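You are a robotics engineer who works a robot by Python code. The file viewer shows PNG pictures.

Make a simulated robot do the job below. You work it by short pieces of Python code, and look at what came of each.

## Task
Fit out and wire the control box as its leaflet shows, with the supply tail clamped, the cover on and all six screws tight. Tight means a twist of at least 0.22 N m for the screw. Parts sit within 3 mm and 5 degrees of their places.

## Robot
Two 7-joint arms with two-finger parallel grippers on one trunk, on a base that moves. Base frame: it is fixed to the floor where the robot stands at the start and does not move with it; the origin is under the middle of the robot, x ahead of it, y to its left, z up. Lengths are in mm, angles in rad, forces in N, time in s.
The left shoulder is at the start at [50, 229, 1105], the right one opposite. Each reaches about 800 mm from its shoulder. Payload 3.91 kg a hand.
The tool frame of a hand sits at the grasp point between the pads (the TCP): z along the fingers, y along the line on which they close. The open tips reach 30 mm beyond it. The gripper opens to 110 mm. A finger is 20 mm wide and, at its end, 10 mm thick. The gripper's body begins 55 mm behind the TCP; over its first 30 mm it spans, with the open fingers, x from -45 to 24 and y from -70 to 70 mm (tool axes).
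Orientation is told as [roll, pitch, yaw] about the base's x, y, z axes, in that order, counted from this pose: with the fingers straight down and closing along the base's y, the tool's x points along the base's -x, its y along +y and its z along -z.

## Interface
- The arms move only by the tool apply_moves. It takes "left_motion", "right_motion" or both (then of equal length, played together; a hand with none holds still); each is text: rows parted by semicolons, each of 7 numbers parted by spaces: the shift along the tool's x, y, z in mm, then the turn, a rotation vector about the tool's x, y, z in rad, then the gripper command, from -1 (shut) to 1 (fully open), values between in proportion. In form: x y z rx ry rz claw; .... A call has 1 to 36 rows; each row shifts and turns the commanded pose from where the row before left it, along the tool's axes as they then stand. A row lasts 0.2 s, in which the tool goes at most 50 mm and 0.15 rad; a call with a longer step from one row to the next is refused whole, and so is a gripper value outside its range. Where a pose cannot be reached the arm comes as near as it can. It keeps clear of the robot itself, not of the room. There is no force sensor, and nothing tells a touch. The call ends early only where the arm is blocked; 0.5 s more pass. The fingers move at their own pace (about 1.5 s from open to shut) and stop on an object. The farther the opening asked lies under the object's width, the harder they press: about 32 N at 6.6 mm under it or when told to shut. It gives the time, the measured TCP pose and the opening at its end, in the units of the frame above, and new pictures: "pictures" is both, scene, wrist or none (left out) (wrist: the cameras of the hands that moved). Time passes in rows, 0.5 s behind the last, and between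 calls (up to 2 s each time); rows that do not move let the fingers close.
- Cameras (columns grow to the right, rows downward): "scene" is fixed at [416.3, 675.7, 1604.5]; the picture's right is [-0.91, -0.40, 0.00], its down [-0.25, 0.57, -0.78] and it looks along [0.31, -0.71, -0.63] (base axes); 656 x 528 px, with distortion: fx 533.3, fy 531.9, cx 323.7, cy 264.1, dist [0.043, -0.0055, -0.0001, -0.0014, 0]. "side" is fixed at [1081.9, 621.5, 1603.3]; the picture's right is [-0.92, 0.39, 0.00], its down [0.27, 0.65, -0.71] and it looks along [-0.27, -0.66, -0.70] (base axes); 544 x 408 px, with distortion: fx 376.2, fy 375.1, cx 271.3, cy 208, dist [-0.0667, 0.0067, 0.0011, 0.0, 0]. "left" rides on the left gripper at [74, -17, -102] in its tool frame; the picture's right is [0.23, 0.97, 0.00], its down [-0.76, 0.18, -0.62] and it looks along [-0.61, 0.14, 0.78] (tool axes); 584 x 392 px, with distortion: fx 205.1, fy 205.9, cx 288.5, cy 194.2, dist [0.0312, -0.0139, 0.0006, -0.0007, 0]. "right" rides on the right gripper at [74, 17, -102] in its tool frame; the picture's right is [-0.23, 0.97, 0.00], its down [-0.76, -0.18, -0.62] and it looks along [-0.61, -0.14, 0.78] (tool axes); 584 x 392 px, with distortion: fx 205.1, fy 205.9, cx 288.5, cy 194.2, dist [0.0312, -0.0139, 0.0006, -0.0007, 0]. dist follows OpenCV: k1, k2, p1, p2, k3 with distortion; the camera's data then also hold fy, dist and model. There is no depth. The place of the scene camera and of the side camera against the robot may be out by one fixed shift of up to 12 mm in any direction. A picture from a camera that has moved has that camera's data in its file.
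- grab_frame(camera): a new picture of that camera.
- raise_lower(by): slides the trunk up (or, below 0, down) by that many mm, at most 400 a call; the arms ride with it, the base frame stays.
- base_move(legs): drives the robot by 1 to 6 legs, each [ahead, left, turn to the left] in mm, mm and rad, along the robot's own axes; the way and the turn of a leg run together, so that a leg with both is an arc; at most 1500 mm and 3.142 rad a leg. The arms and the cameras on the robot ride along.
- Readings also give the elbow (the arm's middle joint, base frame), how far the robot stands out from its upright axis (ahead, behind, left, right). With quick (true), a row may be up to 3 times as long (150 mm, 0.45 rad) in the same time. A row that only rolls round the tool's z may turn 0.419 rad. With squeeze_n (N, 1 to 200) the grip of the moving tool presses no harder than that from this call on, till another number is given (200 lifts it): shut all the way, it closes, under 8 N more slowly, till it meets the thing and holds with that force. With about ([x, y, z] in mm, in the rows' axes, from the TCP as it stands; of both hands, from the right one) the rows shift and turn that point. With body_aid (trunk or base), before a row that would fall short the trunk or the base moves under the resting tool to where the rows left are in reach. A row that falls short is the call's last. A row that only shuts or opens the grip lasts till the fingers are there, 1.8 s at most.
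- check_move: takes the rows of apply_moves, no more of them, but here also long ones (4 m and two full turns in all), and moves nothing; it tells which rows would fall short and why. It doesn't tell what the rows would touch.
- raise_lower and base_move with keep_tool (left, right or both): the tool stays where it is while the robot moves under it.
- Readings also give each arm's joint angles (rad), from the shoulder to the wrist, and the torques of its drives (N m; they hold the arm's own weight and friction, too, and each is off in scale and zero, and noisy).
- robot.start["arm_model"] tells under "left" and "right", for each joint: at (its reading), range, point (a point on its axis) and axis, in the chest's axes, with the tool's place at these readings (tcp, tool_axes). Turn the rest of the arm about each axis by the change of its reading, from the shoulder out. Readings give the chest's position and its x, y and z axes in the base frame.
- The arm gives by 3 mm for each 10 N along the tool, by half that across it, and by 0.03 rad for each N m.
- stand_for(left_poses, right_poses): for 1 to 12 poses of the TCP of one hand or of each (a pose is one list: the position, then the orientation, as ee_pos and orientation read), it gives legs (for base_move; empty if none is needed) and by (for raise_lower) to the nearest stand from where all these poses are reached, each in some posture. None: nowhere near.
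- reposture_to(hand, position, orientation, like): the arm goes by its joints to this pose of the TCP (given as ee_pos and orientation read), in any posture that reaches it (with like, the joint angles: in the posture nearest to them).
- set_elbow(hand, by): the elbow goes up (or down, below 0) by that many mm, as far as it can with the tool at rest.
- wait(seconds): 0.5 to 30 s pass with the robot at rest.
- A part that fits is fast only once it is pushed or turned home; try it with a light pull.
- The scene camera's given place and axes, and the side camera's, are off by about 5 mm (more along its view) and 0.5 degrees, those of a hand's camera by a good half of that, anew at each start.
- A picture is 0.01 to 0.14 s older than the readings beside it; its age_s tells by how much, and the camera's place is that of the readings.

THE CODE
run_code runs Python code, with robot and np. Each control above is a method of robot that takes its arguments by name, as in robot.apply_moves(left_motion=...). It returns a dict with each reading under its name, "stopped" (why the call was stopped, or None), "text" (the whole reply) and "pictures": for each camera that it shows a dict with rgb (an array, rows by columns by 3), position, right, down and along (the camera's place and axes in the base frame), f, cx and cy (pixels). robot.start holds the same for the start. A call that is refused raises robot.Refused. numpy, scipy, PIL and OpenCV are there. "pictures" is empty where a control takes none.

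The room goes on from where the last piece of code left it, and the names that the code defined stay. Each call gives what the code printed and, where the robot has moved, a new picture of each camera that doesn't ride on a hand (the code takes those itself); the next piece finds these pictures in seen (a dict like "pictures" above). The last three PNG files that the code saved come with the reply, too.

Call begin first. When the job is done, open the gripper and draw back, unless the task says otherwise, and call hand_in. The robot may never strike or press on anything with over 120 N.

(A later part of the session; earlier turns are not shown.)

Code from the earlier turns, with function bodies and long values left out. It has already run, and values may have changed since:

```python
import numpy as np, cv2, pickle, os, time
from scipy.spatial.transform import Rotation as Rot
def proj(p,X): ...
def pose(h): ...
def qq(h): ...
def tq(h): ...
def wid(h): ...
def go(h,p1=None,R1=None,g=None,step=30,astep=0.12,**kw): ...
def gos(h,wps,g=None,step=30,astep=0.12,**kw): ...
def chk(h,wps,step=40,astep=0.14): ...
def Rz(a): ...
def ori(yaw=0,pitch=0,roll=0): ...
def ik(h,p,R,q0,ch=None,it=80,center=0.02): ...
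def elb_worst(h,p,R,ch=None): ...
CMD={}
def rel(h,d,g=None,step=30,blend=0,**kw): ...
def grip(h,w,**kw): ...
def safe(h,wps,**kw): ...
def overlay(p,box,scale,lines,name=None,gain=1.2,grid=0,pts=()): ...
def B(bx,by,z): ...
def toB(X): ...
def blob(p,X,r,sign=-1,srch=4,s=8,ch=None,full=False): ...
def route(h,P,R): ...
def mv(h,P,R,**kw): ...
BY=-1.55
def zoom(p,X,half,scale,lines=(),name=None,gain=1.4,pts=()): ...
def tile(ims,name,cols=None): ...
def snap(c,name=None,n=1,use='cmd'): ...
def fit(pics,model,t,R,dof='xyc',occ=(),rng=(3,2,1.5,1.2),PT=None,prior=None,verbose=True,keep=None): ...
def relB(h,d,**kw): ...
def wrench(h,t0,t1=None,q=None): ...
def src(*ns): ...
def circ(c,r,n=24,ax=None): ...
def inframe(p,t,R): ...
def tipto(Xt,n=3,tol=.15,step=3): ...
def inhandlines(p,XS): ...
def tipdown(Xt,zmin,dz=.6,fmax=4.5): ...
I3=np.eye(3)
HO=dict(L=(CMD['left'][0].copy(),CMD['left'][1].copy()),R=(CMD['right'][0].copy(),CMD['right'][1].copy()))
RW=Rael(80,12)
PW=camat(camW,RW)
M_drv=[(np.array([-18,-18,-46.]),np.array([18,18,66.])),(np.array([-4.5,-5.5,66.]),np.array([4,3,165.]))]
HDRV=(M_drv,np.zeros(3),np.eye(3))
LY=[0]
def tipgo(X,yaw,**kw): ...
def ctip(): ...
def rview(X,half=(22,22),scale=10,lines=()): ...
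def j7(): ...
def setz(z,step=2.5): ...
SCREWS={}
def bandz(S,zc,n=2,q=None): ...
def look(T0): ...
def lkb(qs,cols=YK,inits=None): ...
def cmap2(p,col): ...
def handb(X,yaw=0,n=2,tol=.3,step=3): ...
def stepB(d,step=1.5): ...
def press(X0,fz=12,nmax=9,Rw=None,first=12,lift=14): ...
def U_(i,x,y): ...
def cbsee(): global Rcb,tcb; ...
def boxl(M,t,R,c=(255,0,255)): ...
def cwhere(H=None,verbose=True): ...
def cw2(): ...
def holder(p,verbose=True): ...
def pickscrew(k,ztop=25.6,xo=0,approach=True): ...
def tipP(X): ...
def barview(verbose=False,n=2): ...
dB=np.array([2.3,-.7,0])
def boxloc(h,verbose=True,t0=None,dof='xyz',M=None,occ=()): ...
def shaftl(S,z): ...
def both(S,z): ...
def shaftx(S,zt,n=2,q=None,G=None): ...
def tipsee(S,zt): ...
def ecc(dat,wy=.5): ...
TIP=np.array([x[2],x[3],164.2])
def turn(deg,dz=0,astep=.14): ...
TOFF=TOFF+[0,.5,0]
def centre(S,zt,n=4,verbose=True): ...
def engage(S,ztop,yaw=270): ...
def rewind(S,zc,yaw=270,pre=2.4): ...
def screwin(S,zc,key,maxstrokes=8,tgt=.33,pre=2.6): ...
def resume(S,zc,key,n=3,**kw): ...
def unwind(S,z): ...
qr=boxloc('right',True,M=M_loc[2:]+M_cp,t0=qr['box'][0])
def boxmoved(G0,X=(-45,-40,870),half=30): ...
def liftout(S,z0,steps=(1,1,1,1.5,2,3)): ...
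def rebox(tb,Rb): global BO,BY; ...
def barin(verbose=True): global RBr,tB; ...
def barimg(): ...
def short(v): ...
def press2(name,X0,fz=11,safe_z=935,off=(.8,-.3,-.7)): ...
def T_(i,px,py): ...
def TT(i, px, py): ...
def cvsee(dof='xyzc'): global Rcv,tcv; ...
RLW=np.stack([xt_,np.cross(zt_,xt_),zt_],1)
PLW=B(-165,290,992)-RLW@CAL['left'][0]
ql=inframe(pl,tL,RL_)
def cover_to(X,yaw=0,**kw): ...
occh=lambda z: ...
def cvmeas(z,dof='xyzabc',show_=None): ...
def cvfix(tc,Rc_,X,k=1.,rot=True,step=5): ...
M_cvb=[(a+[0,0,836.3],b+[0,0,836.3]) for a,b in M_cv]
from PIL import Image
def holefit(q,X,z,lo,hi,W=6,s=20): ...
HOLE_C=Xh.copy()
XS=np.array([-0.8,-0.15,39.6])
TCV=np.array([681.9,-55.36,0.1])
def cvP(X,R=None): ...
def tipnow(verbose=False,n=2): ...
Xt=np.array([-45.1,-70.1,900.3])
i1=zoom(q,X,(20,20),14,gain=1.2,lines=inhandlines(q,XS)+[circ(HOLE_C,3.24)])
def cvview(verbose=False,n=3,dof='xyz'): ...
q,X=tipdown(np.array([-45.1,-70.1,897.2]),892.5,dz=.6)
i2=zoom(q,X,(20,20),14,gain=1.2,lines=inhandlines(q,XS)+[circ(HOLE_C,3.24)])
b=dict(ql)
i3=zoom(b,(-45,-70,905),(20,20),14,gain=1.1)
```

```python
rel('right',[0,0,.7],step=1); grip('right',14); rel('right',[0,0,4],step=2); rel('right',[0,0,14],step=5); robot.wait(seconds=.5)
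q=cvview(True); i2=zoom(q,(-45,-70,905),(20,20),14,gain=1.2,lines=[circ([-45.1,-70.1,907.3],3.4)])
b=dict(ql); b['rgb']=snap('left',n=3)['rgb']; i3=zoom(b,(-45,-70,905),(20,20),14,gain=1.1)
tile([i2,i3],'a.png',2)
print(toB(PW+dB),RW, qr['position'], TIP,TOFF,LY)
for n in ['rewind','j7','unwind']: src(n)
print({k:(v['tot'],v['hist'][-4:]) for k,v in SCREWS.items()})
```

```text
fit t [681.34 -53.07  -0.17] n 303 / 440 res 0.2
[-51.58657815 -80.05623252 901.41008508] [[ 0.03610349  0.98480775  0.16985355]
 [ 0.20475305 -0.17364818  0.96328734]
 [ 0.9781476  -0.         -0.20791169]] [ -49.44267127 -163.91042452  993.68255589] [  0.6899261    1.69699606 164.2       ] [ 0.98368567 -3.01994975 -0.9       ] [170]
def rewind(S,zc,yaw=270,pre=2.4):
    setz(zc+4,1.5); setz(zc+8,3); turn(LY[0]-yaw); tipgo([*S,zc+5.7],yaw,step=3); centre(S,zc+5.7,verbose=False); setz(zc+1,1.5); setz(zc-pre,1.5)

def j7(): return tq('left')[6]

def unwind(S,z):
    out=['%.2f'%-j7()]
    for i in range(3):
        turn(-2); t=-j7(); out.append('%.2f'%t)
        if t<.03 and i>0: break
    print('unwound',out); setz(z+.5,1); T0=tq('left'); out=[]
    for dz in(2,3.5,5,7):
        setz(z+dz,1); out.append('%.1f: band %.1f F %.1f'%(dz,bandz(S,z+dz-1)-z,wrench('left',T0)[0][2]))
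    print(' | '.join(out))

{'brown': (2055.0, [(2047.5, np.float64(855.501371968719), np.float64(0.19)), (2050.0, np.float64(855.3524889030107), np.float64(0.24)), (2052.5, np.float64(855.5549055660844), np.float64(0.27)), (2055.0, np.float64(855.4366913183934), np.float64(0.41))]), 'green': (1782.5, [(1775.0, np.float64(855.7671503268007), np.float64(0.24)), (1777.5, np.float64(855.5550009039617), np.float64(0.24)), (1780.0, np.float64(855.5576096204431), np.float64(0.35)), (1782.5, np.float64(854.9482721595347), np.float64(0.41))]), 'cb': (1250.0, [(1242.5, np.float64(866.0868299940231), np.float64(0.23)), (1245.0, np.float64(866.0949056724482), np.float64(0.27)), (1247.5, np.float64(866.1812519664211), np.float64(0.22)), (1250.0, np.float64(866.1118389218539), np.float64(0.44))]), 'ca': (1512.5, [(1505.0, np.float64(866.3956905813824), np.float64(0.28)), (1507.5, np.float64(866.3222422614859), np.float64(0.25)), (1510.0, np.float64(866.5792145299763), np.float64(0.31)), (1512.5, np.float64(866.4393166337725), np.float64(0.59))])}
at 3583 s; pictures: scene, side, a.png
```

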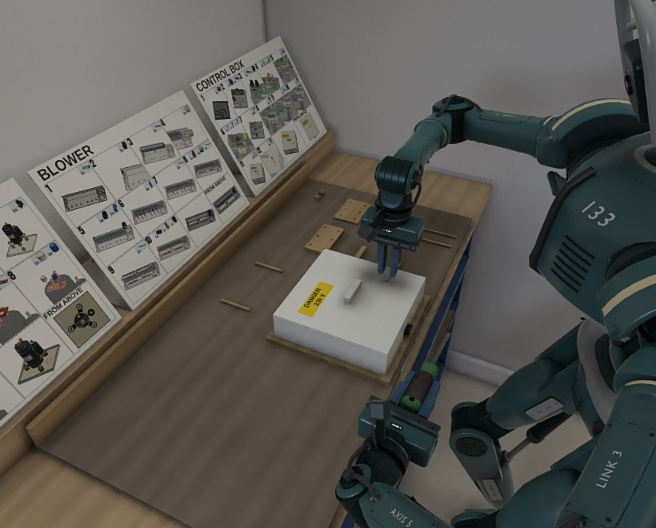

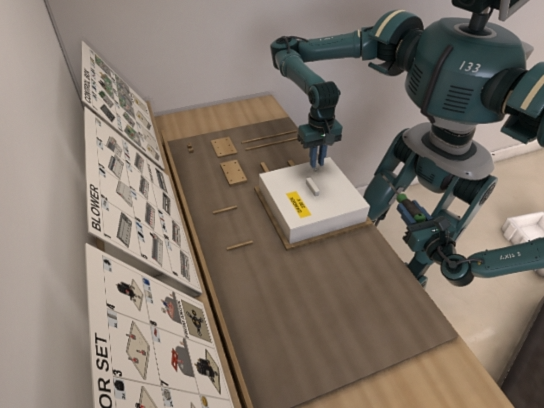

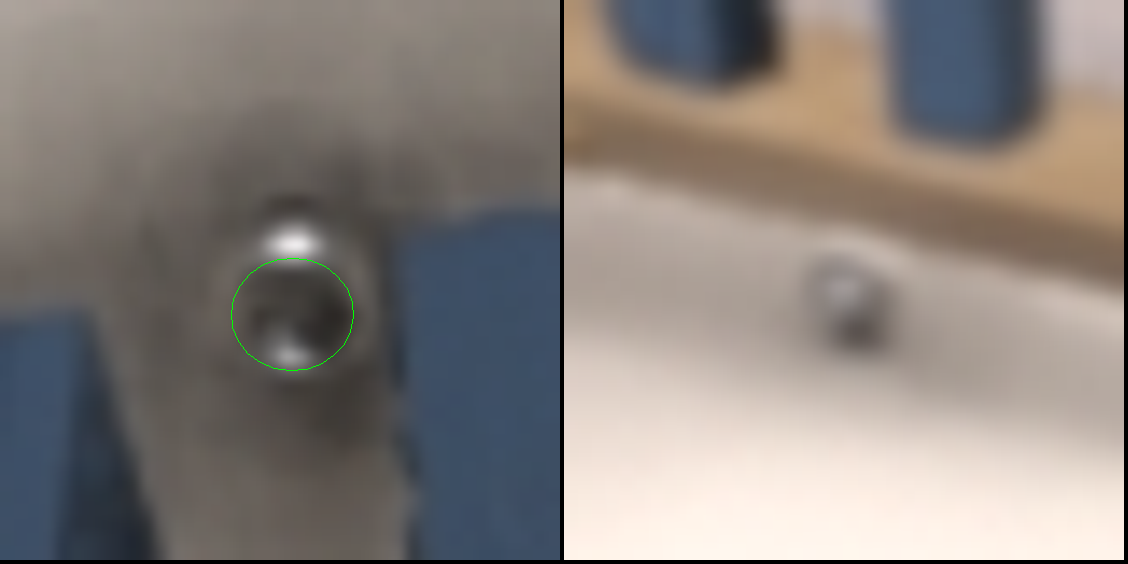

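```python
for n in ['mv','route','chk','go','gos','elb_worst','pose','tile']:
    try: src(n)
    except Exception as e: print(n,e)
print(CMD['left'],pose('left'),qq('left'),qq('right'))
print(HDRV,M_drv)
print(HO)
```

```text
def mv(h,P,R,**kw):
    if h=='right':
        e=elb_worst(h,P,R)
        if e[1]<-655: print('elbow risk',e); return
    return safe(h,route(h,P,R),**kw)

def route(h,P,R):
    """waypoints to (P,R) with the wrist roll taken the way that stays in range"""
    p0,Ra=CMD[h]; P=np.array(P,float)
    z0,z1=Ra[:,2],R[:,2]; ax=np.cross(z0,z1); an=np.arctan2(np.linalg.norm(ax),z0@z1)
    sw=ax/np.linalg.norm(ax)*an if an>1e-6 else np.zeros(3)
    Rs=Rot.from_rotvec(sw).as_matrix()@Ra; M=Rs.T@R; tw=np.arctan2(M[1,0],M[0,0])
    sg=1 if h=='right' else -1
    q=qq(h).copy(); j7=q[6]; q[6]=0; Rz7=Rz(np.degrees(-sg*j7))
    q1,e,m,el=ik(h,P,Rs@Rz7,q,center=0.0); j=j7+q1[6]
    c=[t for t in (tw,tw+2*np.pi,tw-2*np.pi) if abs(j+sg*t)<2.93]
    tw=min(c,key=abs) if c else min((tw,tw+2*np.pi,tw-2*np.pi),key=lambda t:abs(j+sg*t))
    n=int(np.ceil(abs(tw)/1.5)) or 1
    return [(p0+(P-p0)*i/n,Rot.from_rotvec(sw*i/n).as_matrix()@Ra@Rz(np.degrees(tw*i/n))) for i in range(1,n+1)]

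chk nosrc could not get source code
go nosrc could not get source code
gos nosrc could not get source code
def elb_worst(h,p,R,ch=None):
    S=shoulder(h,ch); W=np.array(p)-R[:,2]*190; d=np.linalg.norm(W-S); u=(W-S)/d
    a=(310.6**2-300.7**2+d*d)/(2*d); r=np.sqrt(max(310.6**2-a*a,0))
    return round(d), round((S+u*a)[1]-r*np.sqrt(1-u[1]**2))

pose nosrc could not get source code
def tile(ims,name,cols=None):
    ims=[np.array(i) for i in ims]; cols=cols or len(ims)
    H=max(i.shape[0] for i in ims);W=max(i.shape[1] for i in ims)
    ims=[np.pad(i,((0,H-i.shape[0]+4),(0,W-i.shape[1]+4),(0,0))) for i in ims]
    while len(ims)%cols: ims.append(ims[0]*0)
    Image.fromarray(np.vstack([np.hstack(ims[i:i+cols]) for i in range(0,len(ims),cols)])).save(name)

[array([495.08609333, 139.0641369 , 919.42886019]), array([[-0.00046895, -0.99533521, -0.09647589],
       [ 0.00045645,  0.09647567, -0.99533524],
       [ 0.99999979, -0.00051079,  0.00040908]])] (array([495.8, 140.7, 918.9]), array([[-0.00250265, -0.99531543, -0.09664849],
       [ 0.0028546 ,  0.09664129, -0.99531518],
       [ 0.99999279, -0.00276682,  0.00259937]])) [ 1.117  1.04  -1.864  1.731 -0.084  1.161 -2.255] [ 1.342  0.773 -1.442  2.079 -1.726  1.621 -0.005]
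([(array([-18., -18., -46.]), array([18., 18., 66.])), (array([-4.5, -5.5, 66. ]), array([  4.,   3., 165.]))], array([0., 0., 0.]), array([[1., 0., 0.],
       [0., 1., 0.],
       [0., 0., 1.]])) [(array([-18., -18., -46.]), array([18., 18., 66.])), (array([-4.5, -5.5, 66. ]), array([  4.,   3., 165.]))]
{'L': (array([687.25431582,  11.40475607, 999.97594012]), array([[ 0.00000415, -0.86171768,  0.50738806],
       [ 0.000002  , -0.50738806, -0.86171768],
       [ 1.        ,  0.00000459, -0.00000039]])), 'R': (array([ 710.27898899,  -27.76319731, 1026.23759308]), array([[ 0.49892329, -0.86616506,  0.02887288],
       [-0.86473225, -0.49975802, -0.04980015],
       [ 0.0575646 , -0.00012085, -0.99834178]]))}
at 3583 s; pictures: none, as the robot has not moved
```

```python
import inspect
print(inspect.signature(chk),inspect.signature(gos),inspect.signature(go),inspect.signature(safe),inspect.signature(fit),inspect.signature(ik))
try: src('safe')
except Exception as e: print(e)
PW2=B(-52,-100,928)+[2,-1,0]
w=route('right',PW2+[0,-10,70],RW); print([(a.round(0)) for a,b in w]); print(elb_worst('right',PW2,RW))
print(chk('right',[(CMD['right'][0]+[0,0,50],CMD['right'][1])]+w+[(PW2,RW)]))
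```

```text
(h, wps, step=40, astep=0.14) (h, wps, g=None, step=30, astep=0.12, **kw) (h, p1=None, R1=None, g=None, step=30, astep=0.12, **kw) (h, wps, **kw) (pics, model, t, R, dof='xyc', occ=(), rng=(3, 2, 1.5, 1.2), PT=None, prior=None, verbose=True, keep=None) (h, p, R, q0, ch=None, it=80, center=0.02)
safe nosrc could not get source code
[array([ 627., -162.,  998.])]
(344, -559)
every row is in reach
at 3583 s; pictures: scene, side
```

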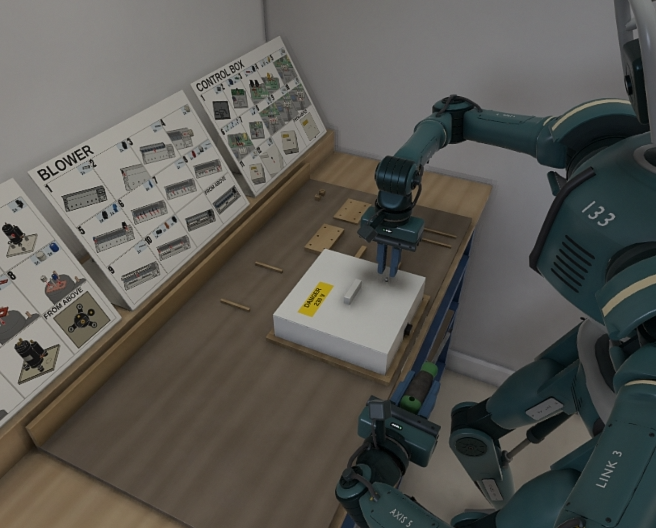

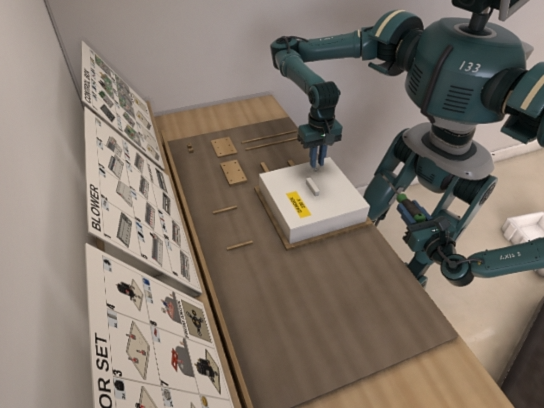

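```python
rel('right',[0,0,50],step=12)
mv('right',PW2+[0,-10,70],RW); grip('right',110); go('right',PW2,RW,step=10); robot.wait(seconds=1)
p=snap('right',n=4)
t,R=fit([p],M_cvb,TCV+[-.7,1.7,0],Rz(BY),dof='xyzc',verbose=True,rng=(4,3,2,1.2)); print(t,np.degrees(Rot.from_matrix(R).as_rotvec()))
qr=inframe(p,t,R); print(qr['position'])
overlay(qr,(0,0,584,392),2,boxl(M_cvb,np.zeros(3),I3),'b.png',1.0,0,())
SC=np.array([-45.14,-70.2])
zoom(qr,[*SC,905],(20,20),16,gain=1.1,lines=[circ([*SC,907.5],3.4),circ(HOLE_C,3.24)],name='a.png')
```

```text
fit t [680.44 -54.88   0.36] n 491 / 842 res 0.28
[680.44317031 -54.88269249   0.36494468] [ 0.          0.         -1.41404002]
[ -47.19394912 -184.51009103 1018.59075886]
at 3592 s; pictures: scene, side, b.png, a.png
```

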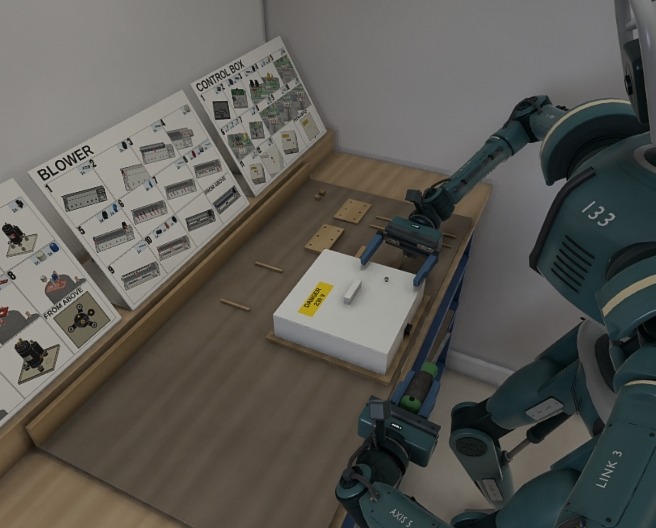

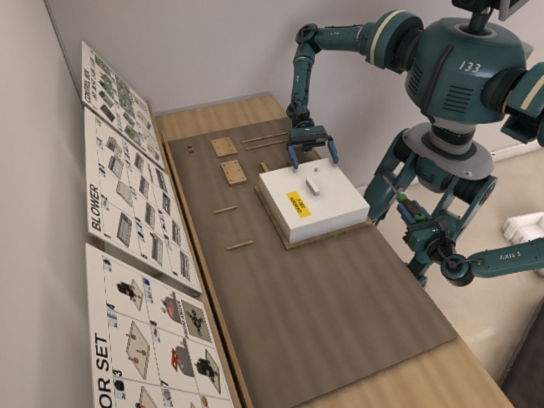

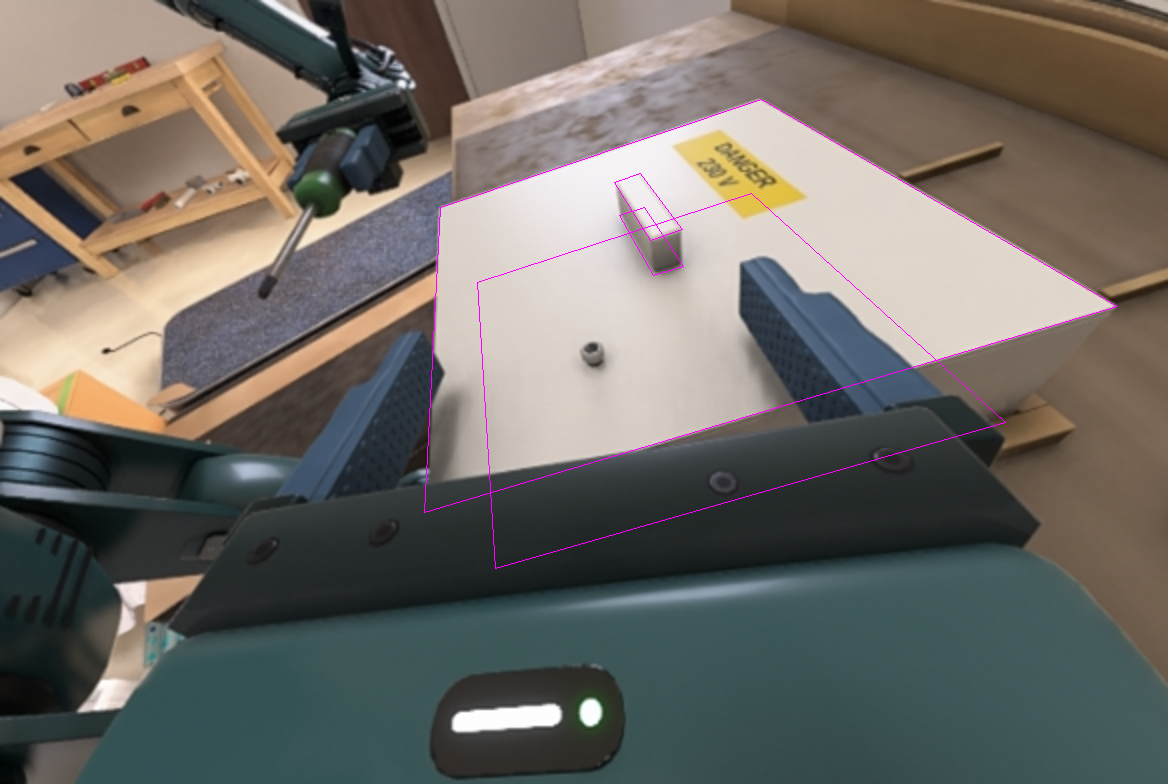

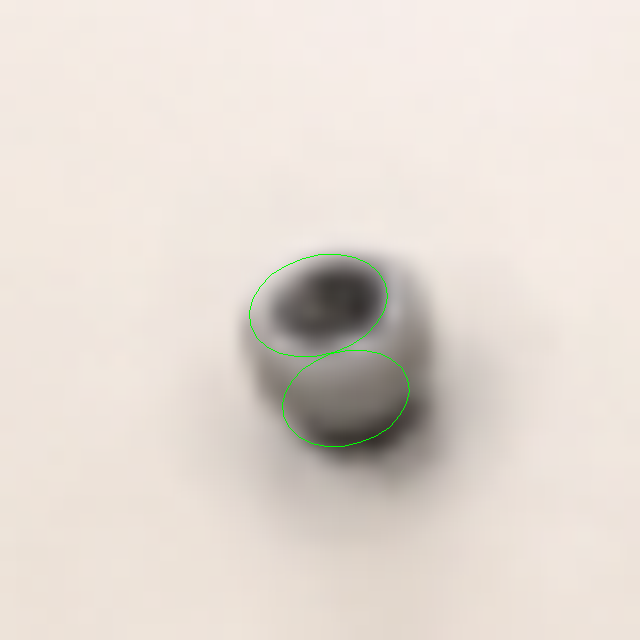

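```python
o=blob(qr,[*SC,907.3],2.6,-1,3,full=True); print(o)
SC=o[1][:2].copy(); ZT=907.5
print(holefit(qr,SC,907.3,60,190,W=5)[:2])
Pl,Rl=CMD['left']
Rv=Rz(BY)@ori(170); Pv=B(*SC,990)+TOFF-Rv@TIP
go('left',PLW+[0,40,0],RLW,step=15); go('left',PLW+[0,40,110],RLW,step=20)
w=route('left',np.array([560,150,1160.]),Rz(BY)@ori(90)); print(chk('left',w+[(B(*SC,990)+TOFF-Rz(BY)@ori(90)@TIP,Rz(BY)@ori(90))]))
```

```text
(array([295.52531481, 173.10323967]), array([-44.1783739 , -69.89415848, 907.3       ]), np.float32(36.070915))
(array([-44.48673859, -70.33042115, 907.3       ]), np.float64(2.759198561684319))
every row is in reach
at 3595 s; pictures: scene, side
```

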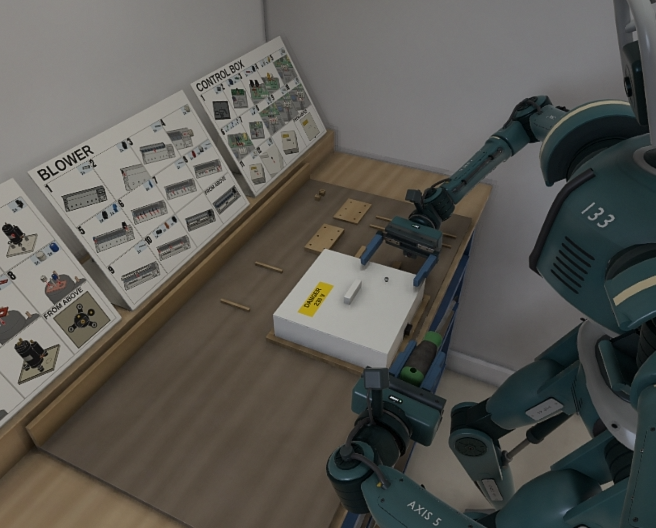

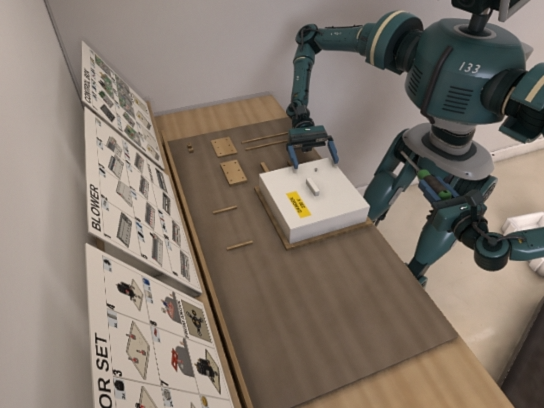

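```python
SC=np.array([-44.35,-70.1])
mv('left',np.array([560,150,1160.]),Rz(BY)@ori(90)); LY[0]=90
tipgo([*SC,990],90,step=25); tipgo([*SC,935],90,step=12); robot.wait(seconds=.5)
def wps_turn(y0,y1,z):
    return [(B(*SC,z)+TOFF-Rz(BY)@ori(y)@TIP,Rz(BY)@ori(y)) for y in np.linspace(y0,y1,int(abs(y1-y0)/30)+1)[1:]]
print(chk('left',wps_turn(90,0,935)+wps_turn(0,90,904),astep=.3)); print(chk('left',wps_turn(90,285,920),astep=.3))
print(qq('left'),wid('left'),ctip())
rview([*SC,925],(45,45),9,lines=shaftl(SC,935)).save('a.png') if hasattr(rview([*SC,925],(45,45),9),'save') else Image.fromarray(rview([*SC,925],(45,45),9,lines=shaftl(SC,935))).save('a.png')
```

```text
every row is in reach
every row is in reach
[ 2.066 -0.23  -1.794  1.262 -1.004  1.424 -0.452] 31.3 [-44.48118204 -70.13764306 934.80384364]
at 3603 s; pictures: scene, side, a.png
```

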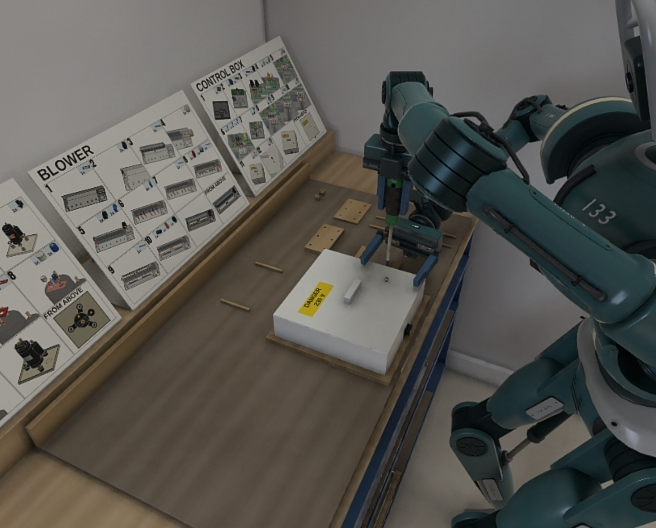

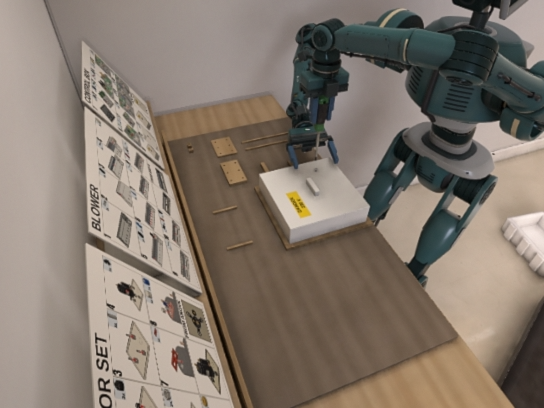

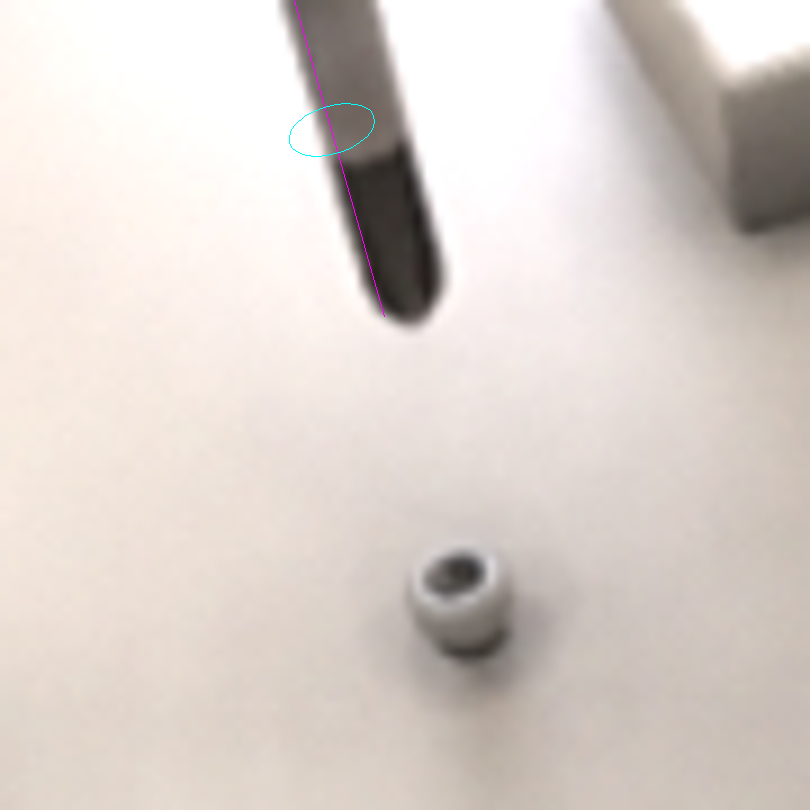

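```python
def headnow(z=907.3):
    r=dict(qr); r['rgb']=snap('right',n=2)['rgb']; return blob(r,[*SC,z],2.6,-1,3,full=True)[1][:2]
print(headnow())
tipgo([*SC,920],90,step=6); dat=[]
for y in (90,0,45,135,180,225,270):
    turn(LY[0]-y); robot.wait(seconds=.5)
    d,zb,wd=tipsee(SC,920); dat.append((y,*d)); print(y,d.round(2),round(zb,2),round(wd,2),(toB(pose('left')[0]+pose('left')[1]@TIP)-TOFF-[*SC,920]).round(1),headnow().round(2))
xe=ecc(dat)
```

```text
[-44.31324825 -69.93942645]
90 [2.36 0.17] 920.16 5.75 [-0.3  0.2  1.6] [-44.34 -69.94]
0 [ 0.98 -2.81] 917.97 5.89 [-0.2 -0.2  1.4] [-44.36 -69.91]
45 [ 2.2  -1.78] 918.74 4.53 [-0.8  0.3  1.5] [-44.32 -69.99]
135 [2.05 0.26] 920.23 4.35 [ 2.  -1.5  1.2] [-44.38 -69.75]
180 [0.93 0.41] 920.31 5.8 [ 0.9 -1.4  1.4] [-44.39 -69.95]
225 [-0.83 -0.46] 919.65 4.34 [-0.5 -0.9  0.3] [-44.25 -69.97]
270 [-0.61 -0.96] 919.29 6.0 [ 0.9 -0.8 -0.1] [-44.29 -70.  ]
[ 0.88 -0.95 -0.2  -1.61] rms 0.21
at 3619 s; pictures: scene, side
```

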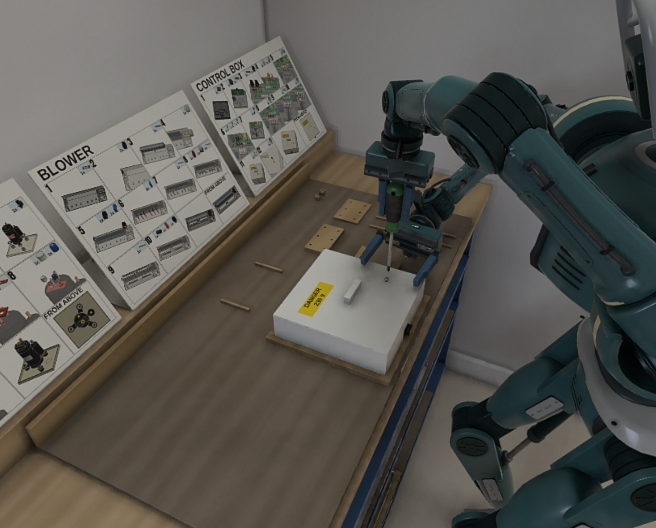

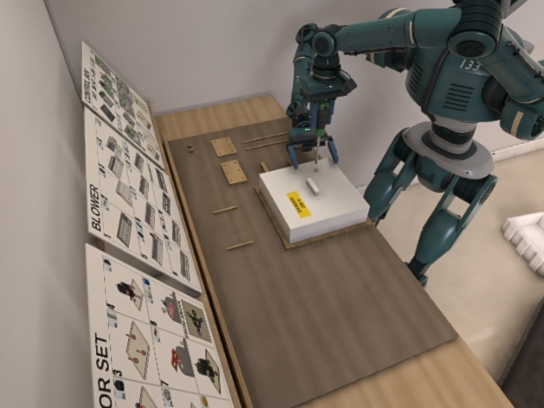

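```python
TIP=TIP+[xe[2],xe[3],0]; TOFF=TOFF-[xe[0],xe[1],0]; print(TIP,TOFF)
S2=SC+[13,0]
tipgo([*S2,920],270,step=5); turn(135); tipgo([*S2,905],135,step=4); robot.wait(seconds=.5); T0l=tq('left')
for z in (904,903,902,901,900,899,898,897):
    setz(z,1); F=wrench('left',T0l)[0]; d,zb,wd=tipsee(S2,max(z,900.3)); print(z,'meas %.1f'%(toB(pose('left')[0]+pose('left')[1]@TIP)-TOFF)[2],d.round(2),round(zb,2),F.round(1))
    if F[2]<-5: break
im=rview([*S2,905],(30,30),12,lines=shaftl(S2,900.3)); tile([im],'a.png')
setz(915,3)
```

```text
[  0.48635299   0.08956427 164.2       ] [ 0.1020419  -2.06571051 -0.9       ]
904 meas 906.1 [-0.29  0.36] 904.27 [ 0.4 -0.1 -0.8]
903 meas 905.6 [-0.32  0.56] 903.45 [ 2.3 -0.5 -0.9]
902 meas 903.0 [-0.23  0.45] 902.36 [-0.2  0.2 -0.4]
901 meas 901.9 [-0.85  1.01] 901.79 [ 3.1 -1.6  0. ]
900 meas 900.1 [-0.49  0.05] 900.28 [ 0.  -0.3 -1.1]
899 meas 900.0 [-0.74 -0.71] 899.58 [ 2.2 -0.6 -0.2]
898 meas 899.6 [-0.64 -1.25] 899.11 [-0.  -0.5 -5.7]
at 3632 s; pictures: scene, side, a.png
```

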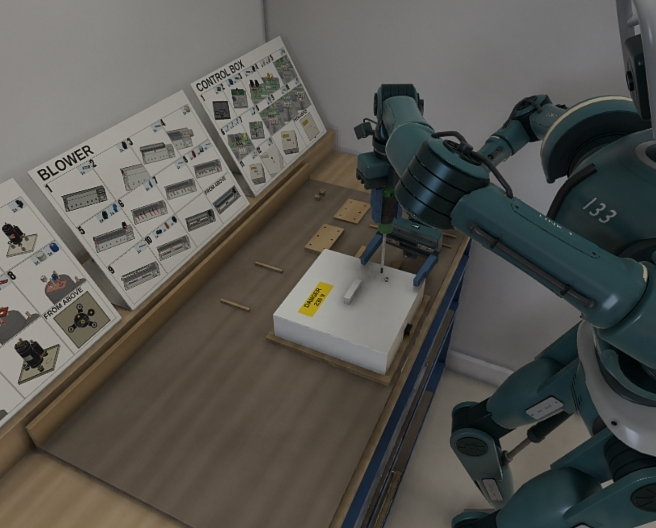

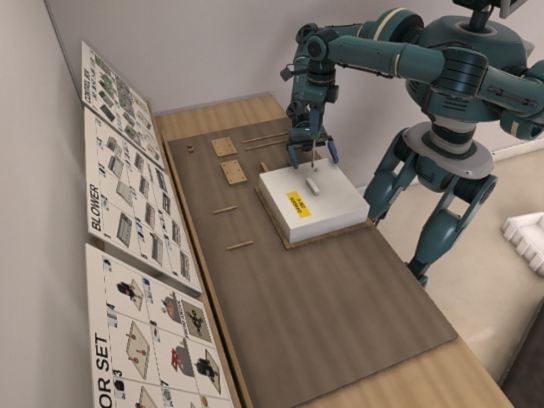

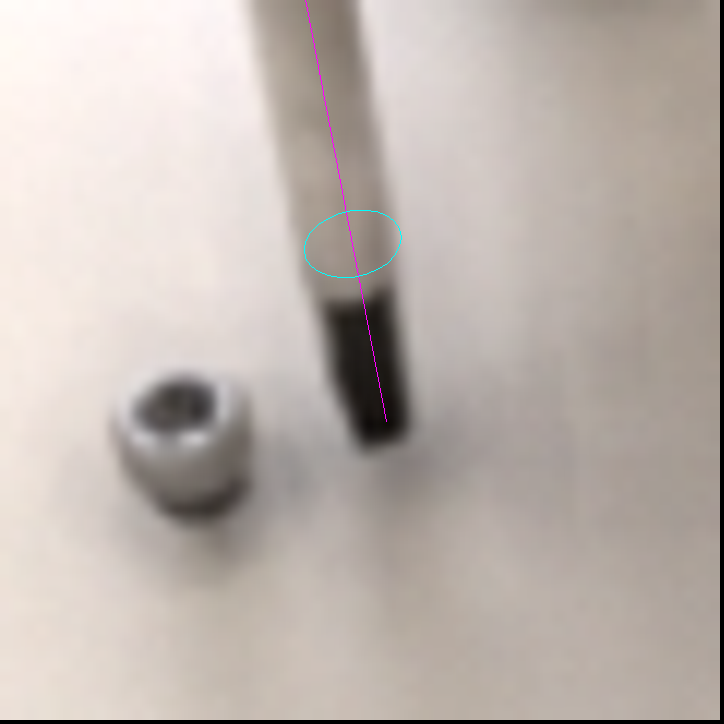

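```python
TOFF=TOFF+[.55,.9,-.6]; print(TOFF)
def mtip(): return toB(pose('left')[0]+pose('left')[1]@TIP)-TOFF
tipgo([*SC,916],135,step=4); turn(LY[0]-270)
zc,ims=engage(SC,ZT); tile(ims,'a.png',3); print(zc,ctip(),mtip(),j7())
```

```text
[ 0.6520419  -1.16571051 -1.5       ]
(-0.76 -1.07) (-0.57 -1.33) (0.44 0.69) (0.33 0.92) 
tip z 905.36 904.02, 3.48 under the top
904.020193706743 [-43.86505595 -69.65313324 903.5000077 ] [-44.12992342 -69.23448448 904.70461615] 0.05
at 3641 s; pictures: scene, side, a.png
```

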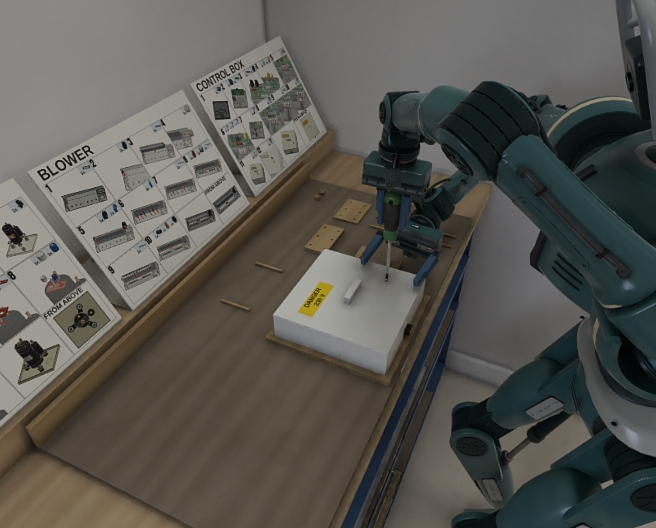

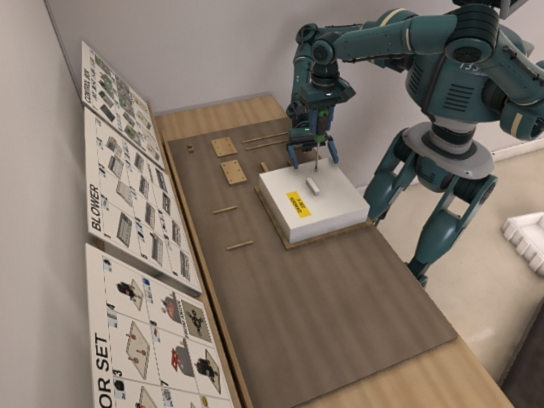

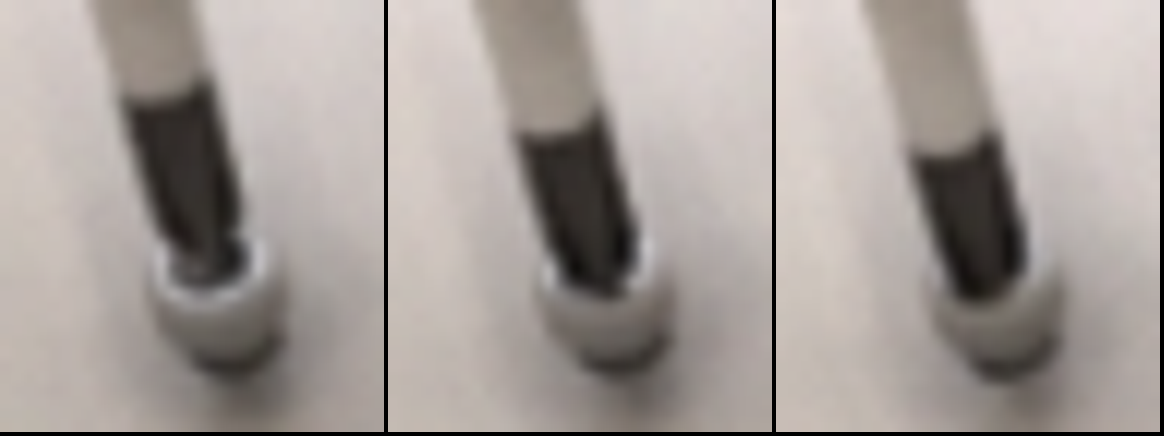

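```python
T0l=tq('left'); setz(zc-2.4,1.2); print(wrench('left',T0l)[0].round(1),bandz(SC,zc))
zc,res=screwin(SC,zc,'cover',maxstrokes=2); print(zc,res)
tile([rview([*SC,906],(18,20),14)],'a.png')
```

```text
[ 1.3 -1.  -1. ] 903.9312269432435
cmd 901.0 | 240:903.5/-0.01 210:903.2/0.04 180:903.3/0.04 150:903.3/0.05 120:902.8/0.04 90:903.3/0.02 60:903.2/0.03 30:903.0/0.05 0:902.9/0.02
cmd 900.4 | 240:903.2/0.09 210:903.0/0.05 180:902.9/0.01 150:902.6/0.04 120:902.5/-0.01 90:902.7/0.02 60:902.5/0.07 30:902.5/-0.04 0:902.4/-0.00
902.5292125355845 False
at 3676 s; pictures: scene, side, a.png
```

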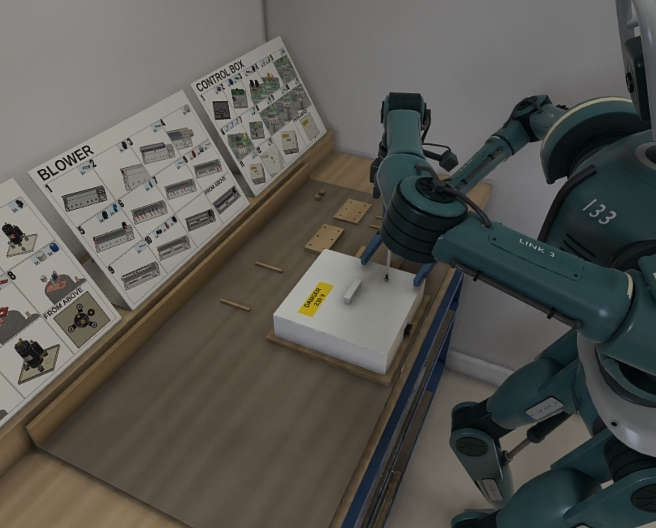

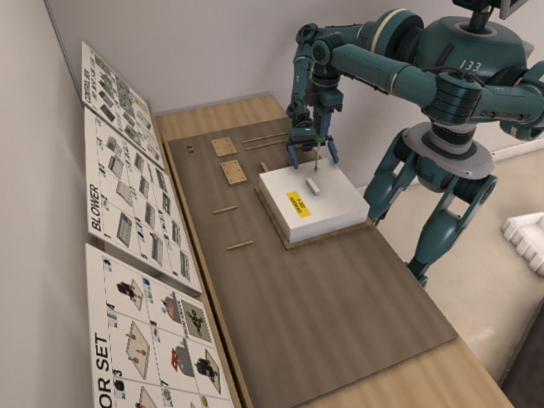

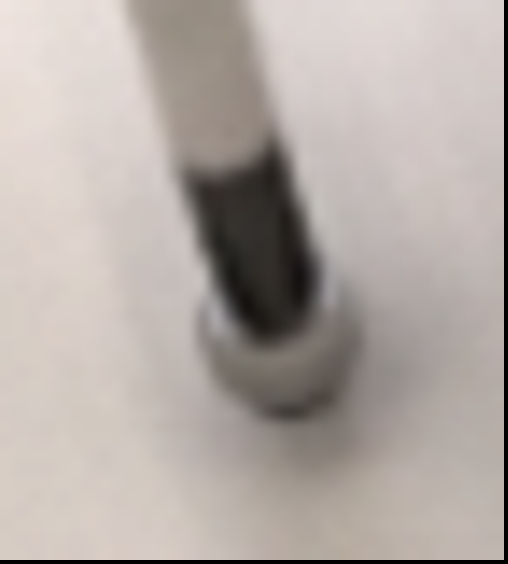

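```python
zc,res=resume(SC,zc,'cover',2); print(zc,res,SCREWS['cover']['level'],wid('left'))
tile([rview([*SC,906],(18,20),14)],'a.png')
```

```text
cmd 899.2 | 240:902.4/0.02 210:902.3/0.01 180:902.2/-0.00 150:901.9/0.05 120:901.7/0.06 90:901.9/0.02 60:901.6/0.05 30:901.7/0.01 0:901.7/0.03
cmd 899.1 | 240:901.8/0.03 210:901.7/0.07 180:901.7/0.07 150:901.3/0.02 120:901.2/-0.09 90:901.4/0.01 60:901.1/-0.00 30:901.3/-0.00 0:901.2/0.05
901.2574506475077 False 0 31.3
at 3722 s; pictures: scene, side, a.png
```

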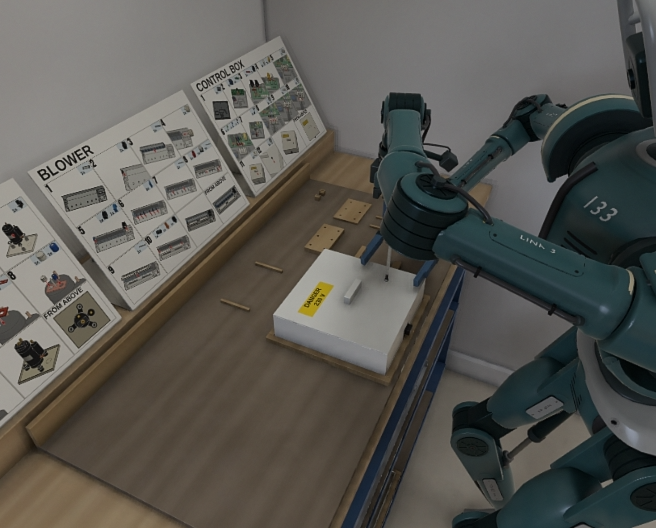

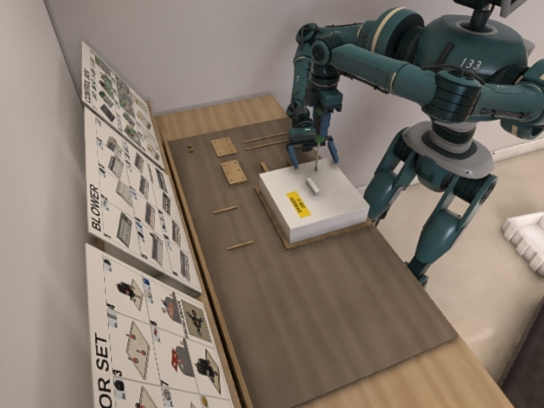

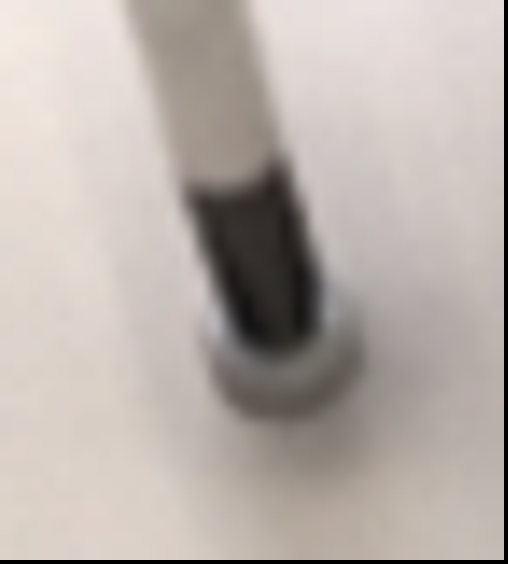

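```python
SCREWS['cover']['level']=1
zc,res=resume(SC,zc,'cover',1); print(zc,res,SCREWS['cover']['level'],wid('left'))
tile([rview([*SC,906],(18,20),14)],'a.png')
```

```text
cmd 897.5 | 264:901.6/0.05 254:901.3/0.03 244:901.2/0.04 234:901.0/0.01 224:901.0/0.02 214:901.3/0.06 204:901.3/0.06 194:901.1/0.02 184:900.9/0.03 174:900.8/0.04 164:900.6/0.05 154:900.5/0.01 144:900.7/0.02 134:900.6/-0.00 124:900.7/-0.01 114:900.7/-0.08 104:900.6/0.04 94:900.6/0.05 84:900.7/0.01 74:900.2/0.02 64:900.4/0.02 54:900.5/0.06 44:900.5/-0.02 34:900.6/0.03 24:900.5/0.07 14:900.5/0.04 4:900.4/0.05
900.4452509603205 False 1 31.3
at 3757 s; pictures: scene, side, a.png
```

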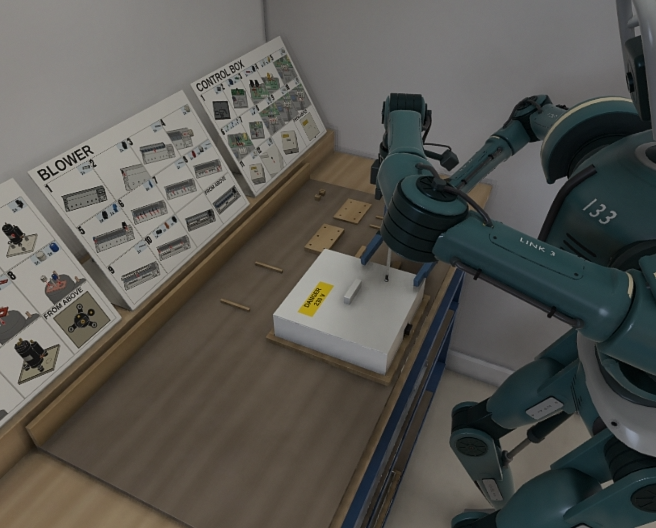

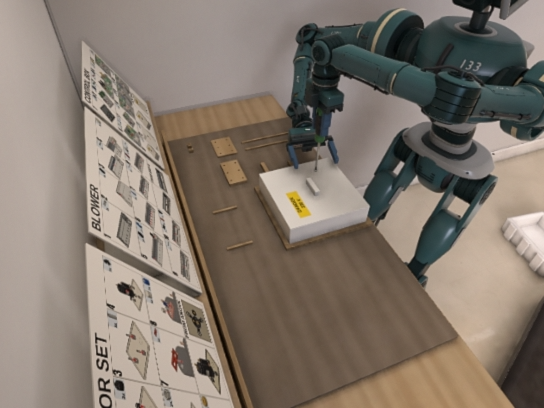

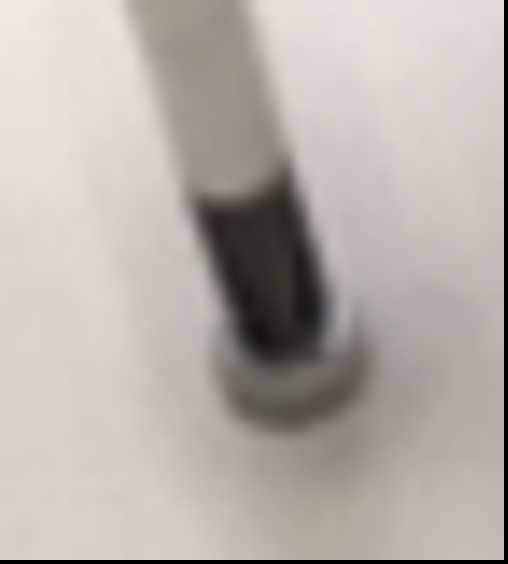

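```python
zc,res=resume(SC,zc,'cover',1); print(zc,res,SCREWS['cover']['level'],wid('left'))
tile([rview([*SC,906],(18,20),14)],'a.png')
```

```text
cmd 897.2 | 268:900.9/0.01 258:900.7/0.06 248:900.6/0.02 238:900.5/-0.04 228:900.5/-0.00 218:900.6/0.06 208:900.6/0.10 198:900.5/0.08 188:900.5/0.23 185:900.5/0.24 183:900.5/0.29 180:900.5/0.32 178:900.5/0.36
TIGHT 0.36 after 1450.0
900.5250518730381 True 2 31.3
at 3780 s; pictures: scene, side, a.png
```

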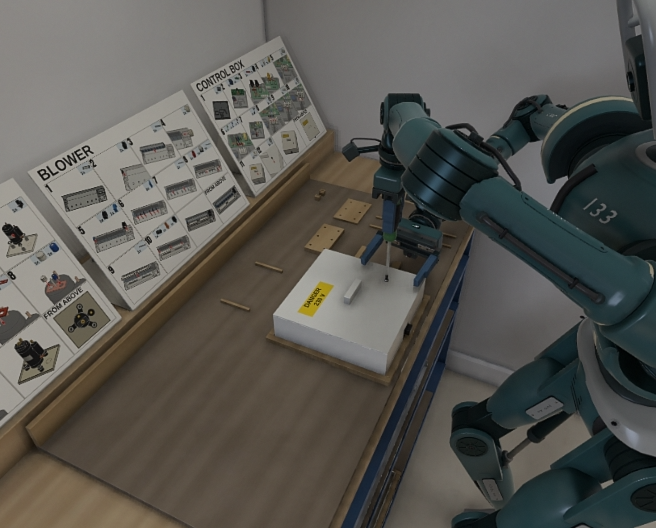

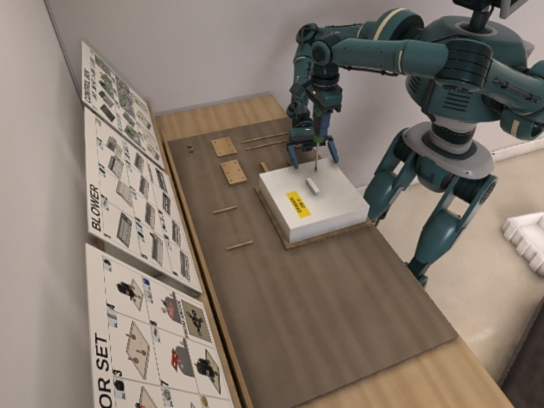

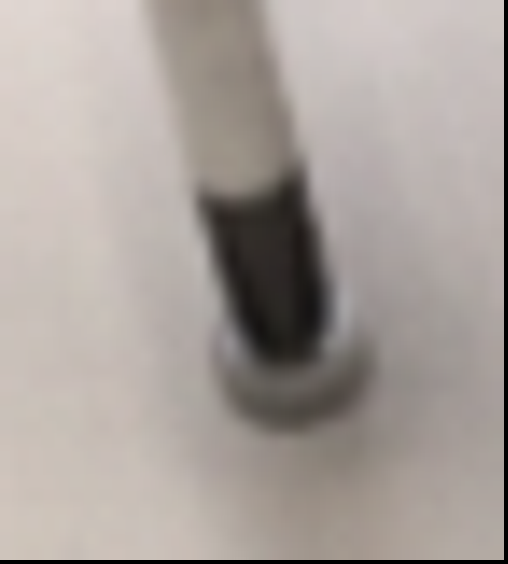

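```python
G0=boxmoved(None); out=[]
for i in range(6):
    turn(1.5); t=-j7(); out.append((round(LY[0],1),t,round(bandz(SC,zc,n=1),1)))
    if t>.42: break
print(out,wid('left'))
r=dict(qr); r['rgb']=snap('right',n=3)['rgb']; t,R=fit([r],M_cvb,np.zeros(3),I3,dof='xyzc'); print(t,np.degrees(Rot.from_matrix(R).as_rotvec()))
print(ctip(),mtip())
```

```text
[(176.5, np.float64(0.33), np.float64(900.5)), (175.0, np.float64(0.35), np.float64(900.5)), (173.5, np.float64(0.33), np.float64(900.5)), (172.0, np.float64(0.37), np.float64(900.5)), (170.5, np.float64(0.5), np.float64(900.4))] 31.3
fit t [ 0.64 -0.46 -0.46] n 539 / 1284 res 0.31
[ 0.63711799 -0.46367762 -0.46103208] [ 0.          0.         -0.00282046]
[-42.66081931 -68.97738912 897.24527633] [-43.5452874  -69.94183974 901.4012254 ]
at 3782 s; pictures: scene, side
```

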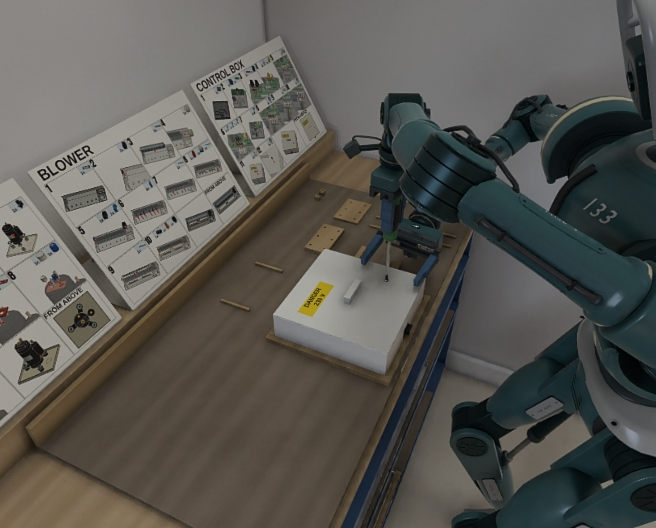

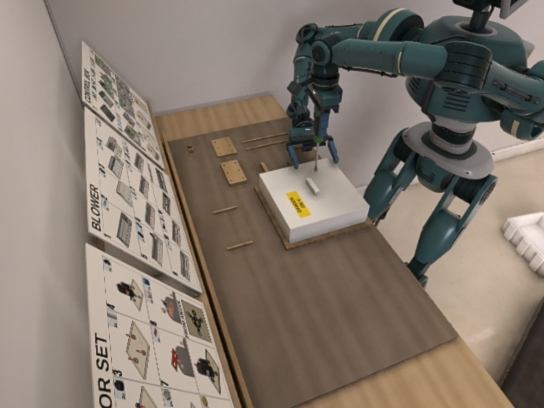

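```python
out=[]; zero=0
for i in range(12):
    turn(-1); t=-j7(); out.append((round(LY[0],1),float(t)))
    if t<.04: zero+=1
    if zero>=3 or t<-.09: break
print(out)
m=mtip(); c=ctip(); relB('left',np.r_[(m-c)[:2]*.8,0],step=1); setz(900.6,1); print(ctip(),mtip(),j7())
def boxmoved(G0,X=(0,-20,915),half=30):
    G=snap('right',n=2)['rgb'].astype(np.float32).mean(2); u,v=proj(qr,np.array(X,float))[0].astype(int)
    if G0 is None: return G
    w=cv2.createHanningWindow((2*half,2*half),cv2.CV_32F)
    return np.round(cv2.phaseCorrelate(G0[v-half:v+half,u-half:u+half].copy(),G[v-half:v+half,u-half:u+half].copy(),w)[0],2)
ok=liftout(SC,900.5,steps=(1,1,1,1,1.5,2,3)); print(ok)
tile([rview([*SC,906],(18,20),14)],'a.png')
```

```text
[(171.5, 0.29), (172.5, 0.15), (173.5, 0.01), (174.5, -0.02), (175.5, -0.05)]
[-44.61062075 -70.44062448 900.59998918] [-44.25823392 -70.84425912 900.50714508] -0.01
cmd 1.1 band -0.6 box [-0.08  0.13]
cmd 2.1 band -0.6 box [-0.15  0.13]
cmd 3.1 band 0.7 box [-0.15  0.22]
cmd 4.1 band 1.3 box [-0.29  0.08]
cmd 5.6 band 3.1 box [-0.25  0.02]
cmd 7.6 band 4.1 box [-0.28  0.11]
cmd 10.6 band 7.1 box [-0.26  0.1 ]
True
at 3791 s; pictures: scene, side, a.png
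```

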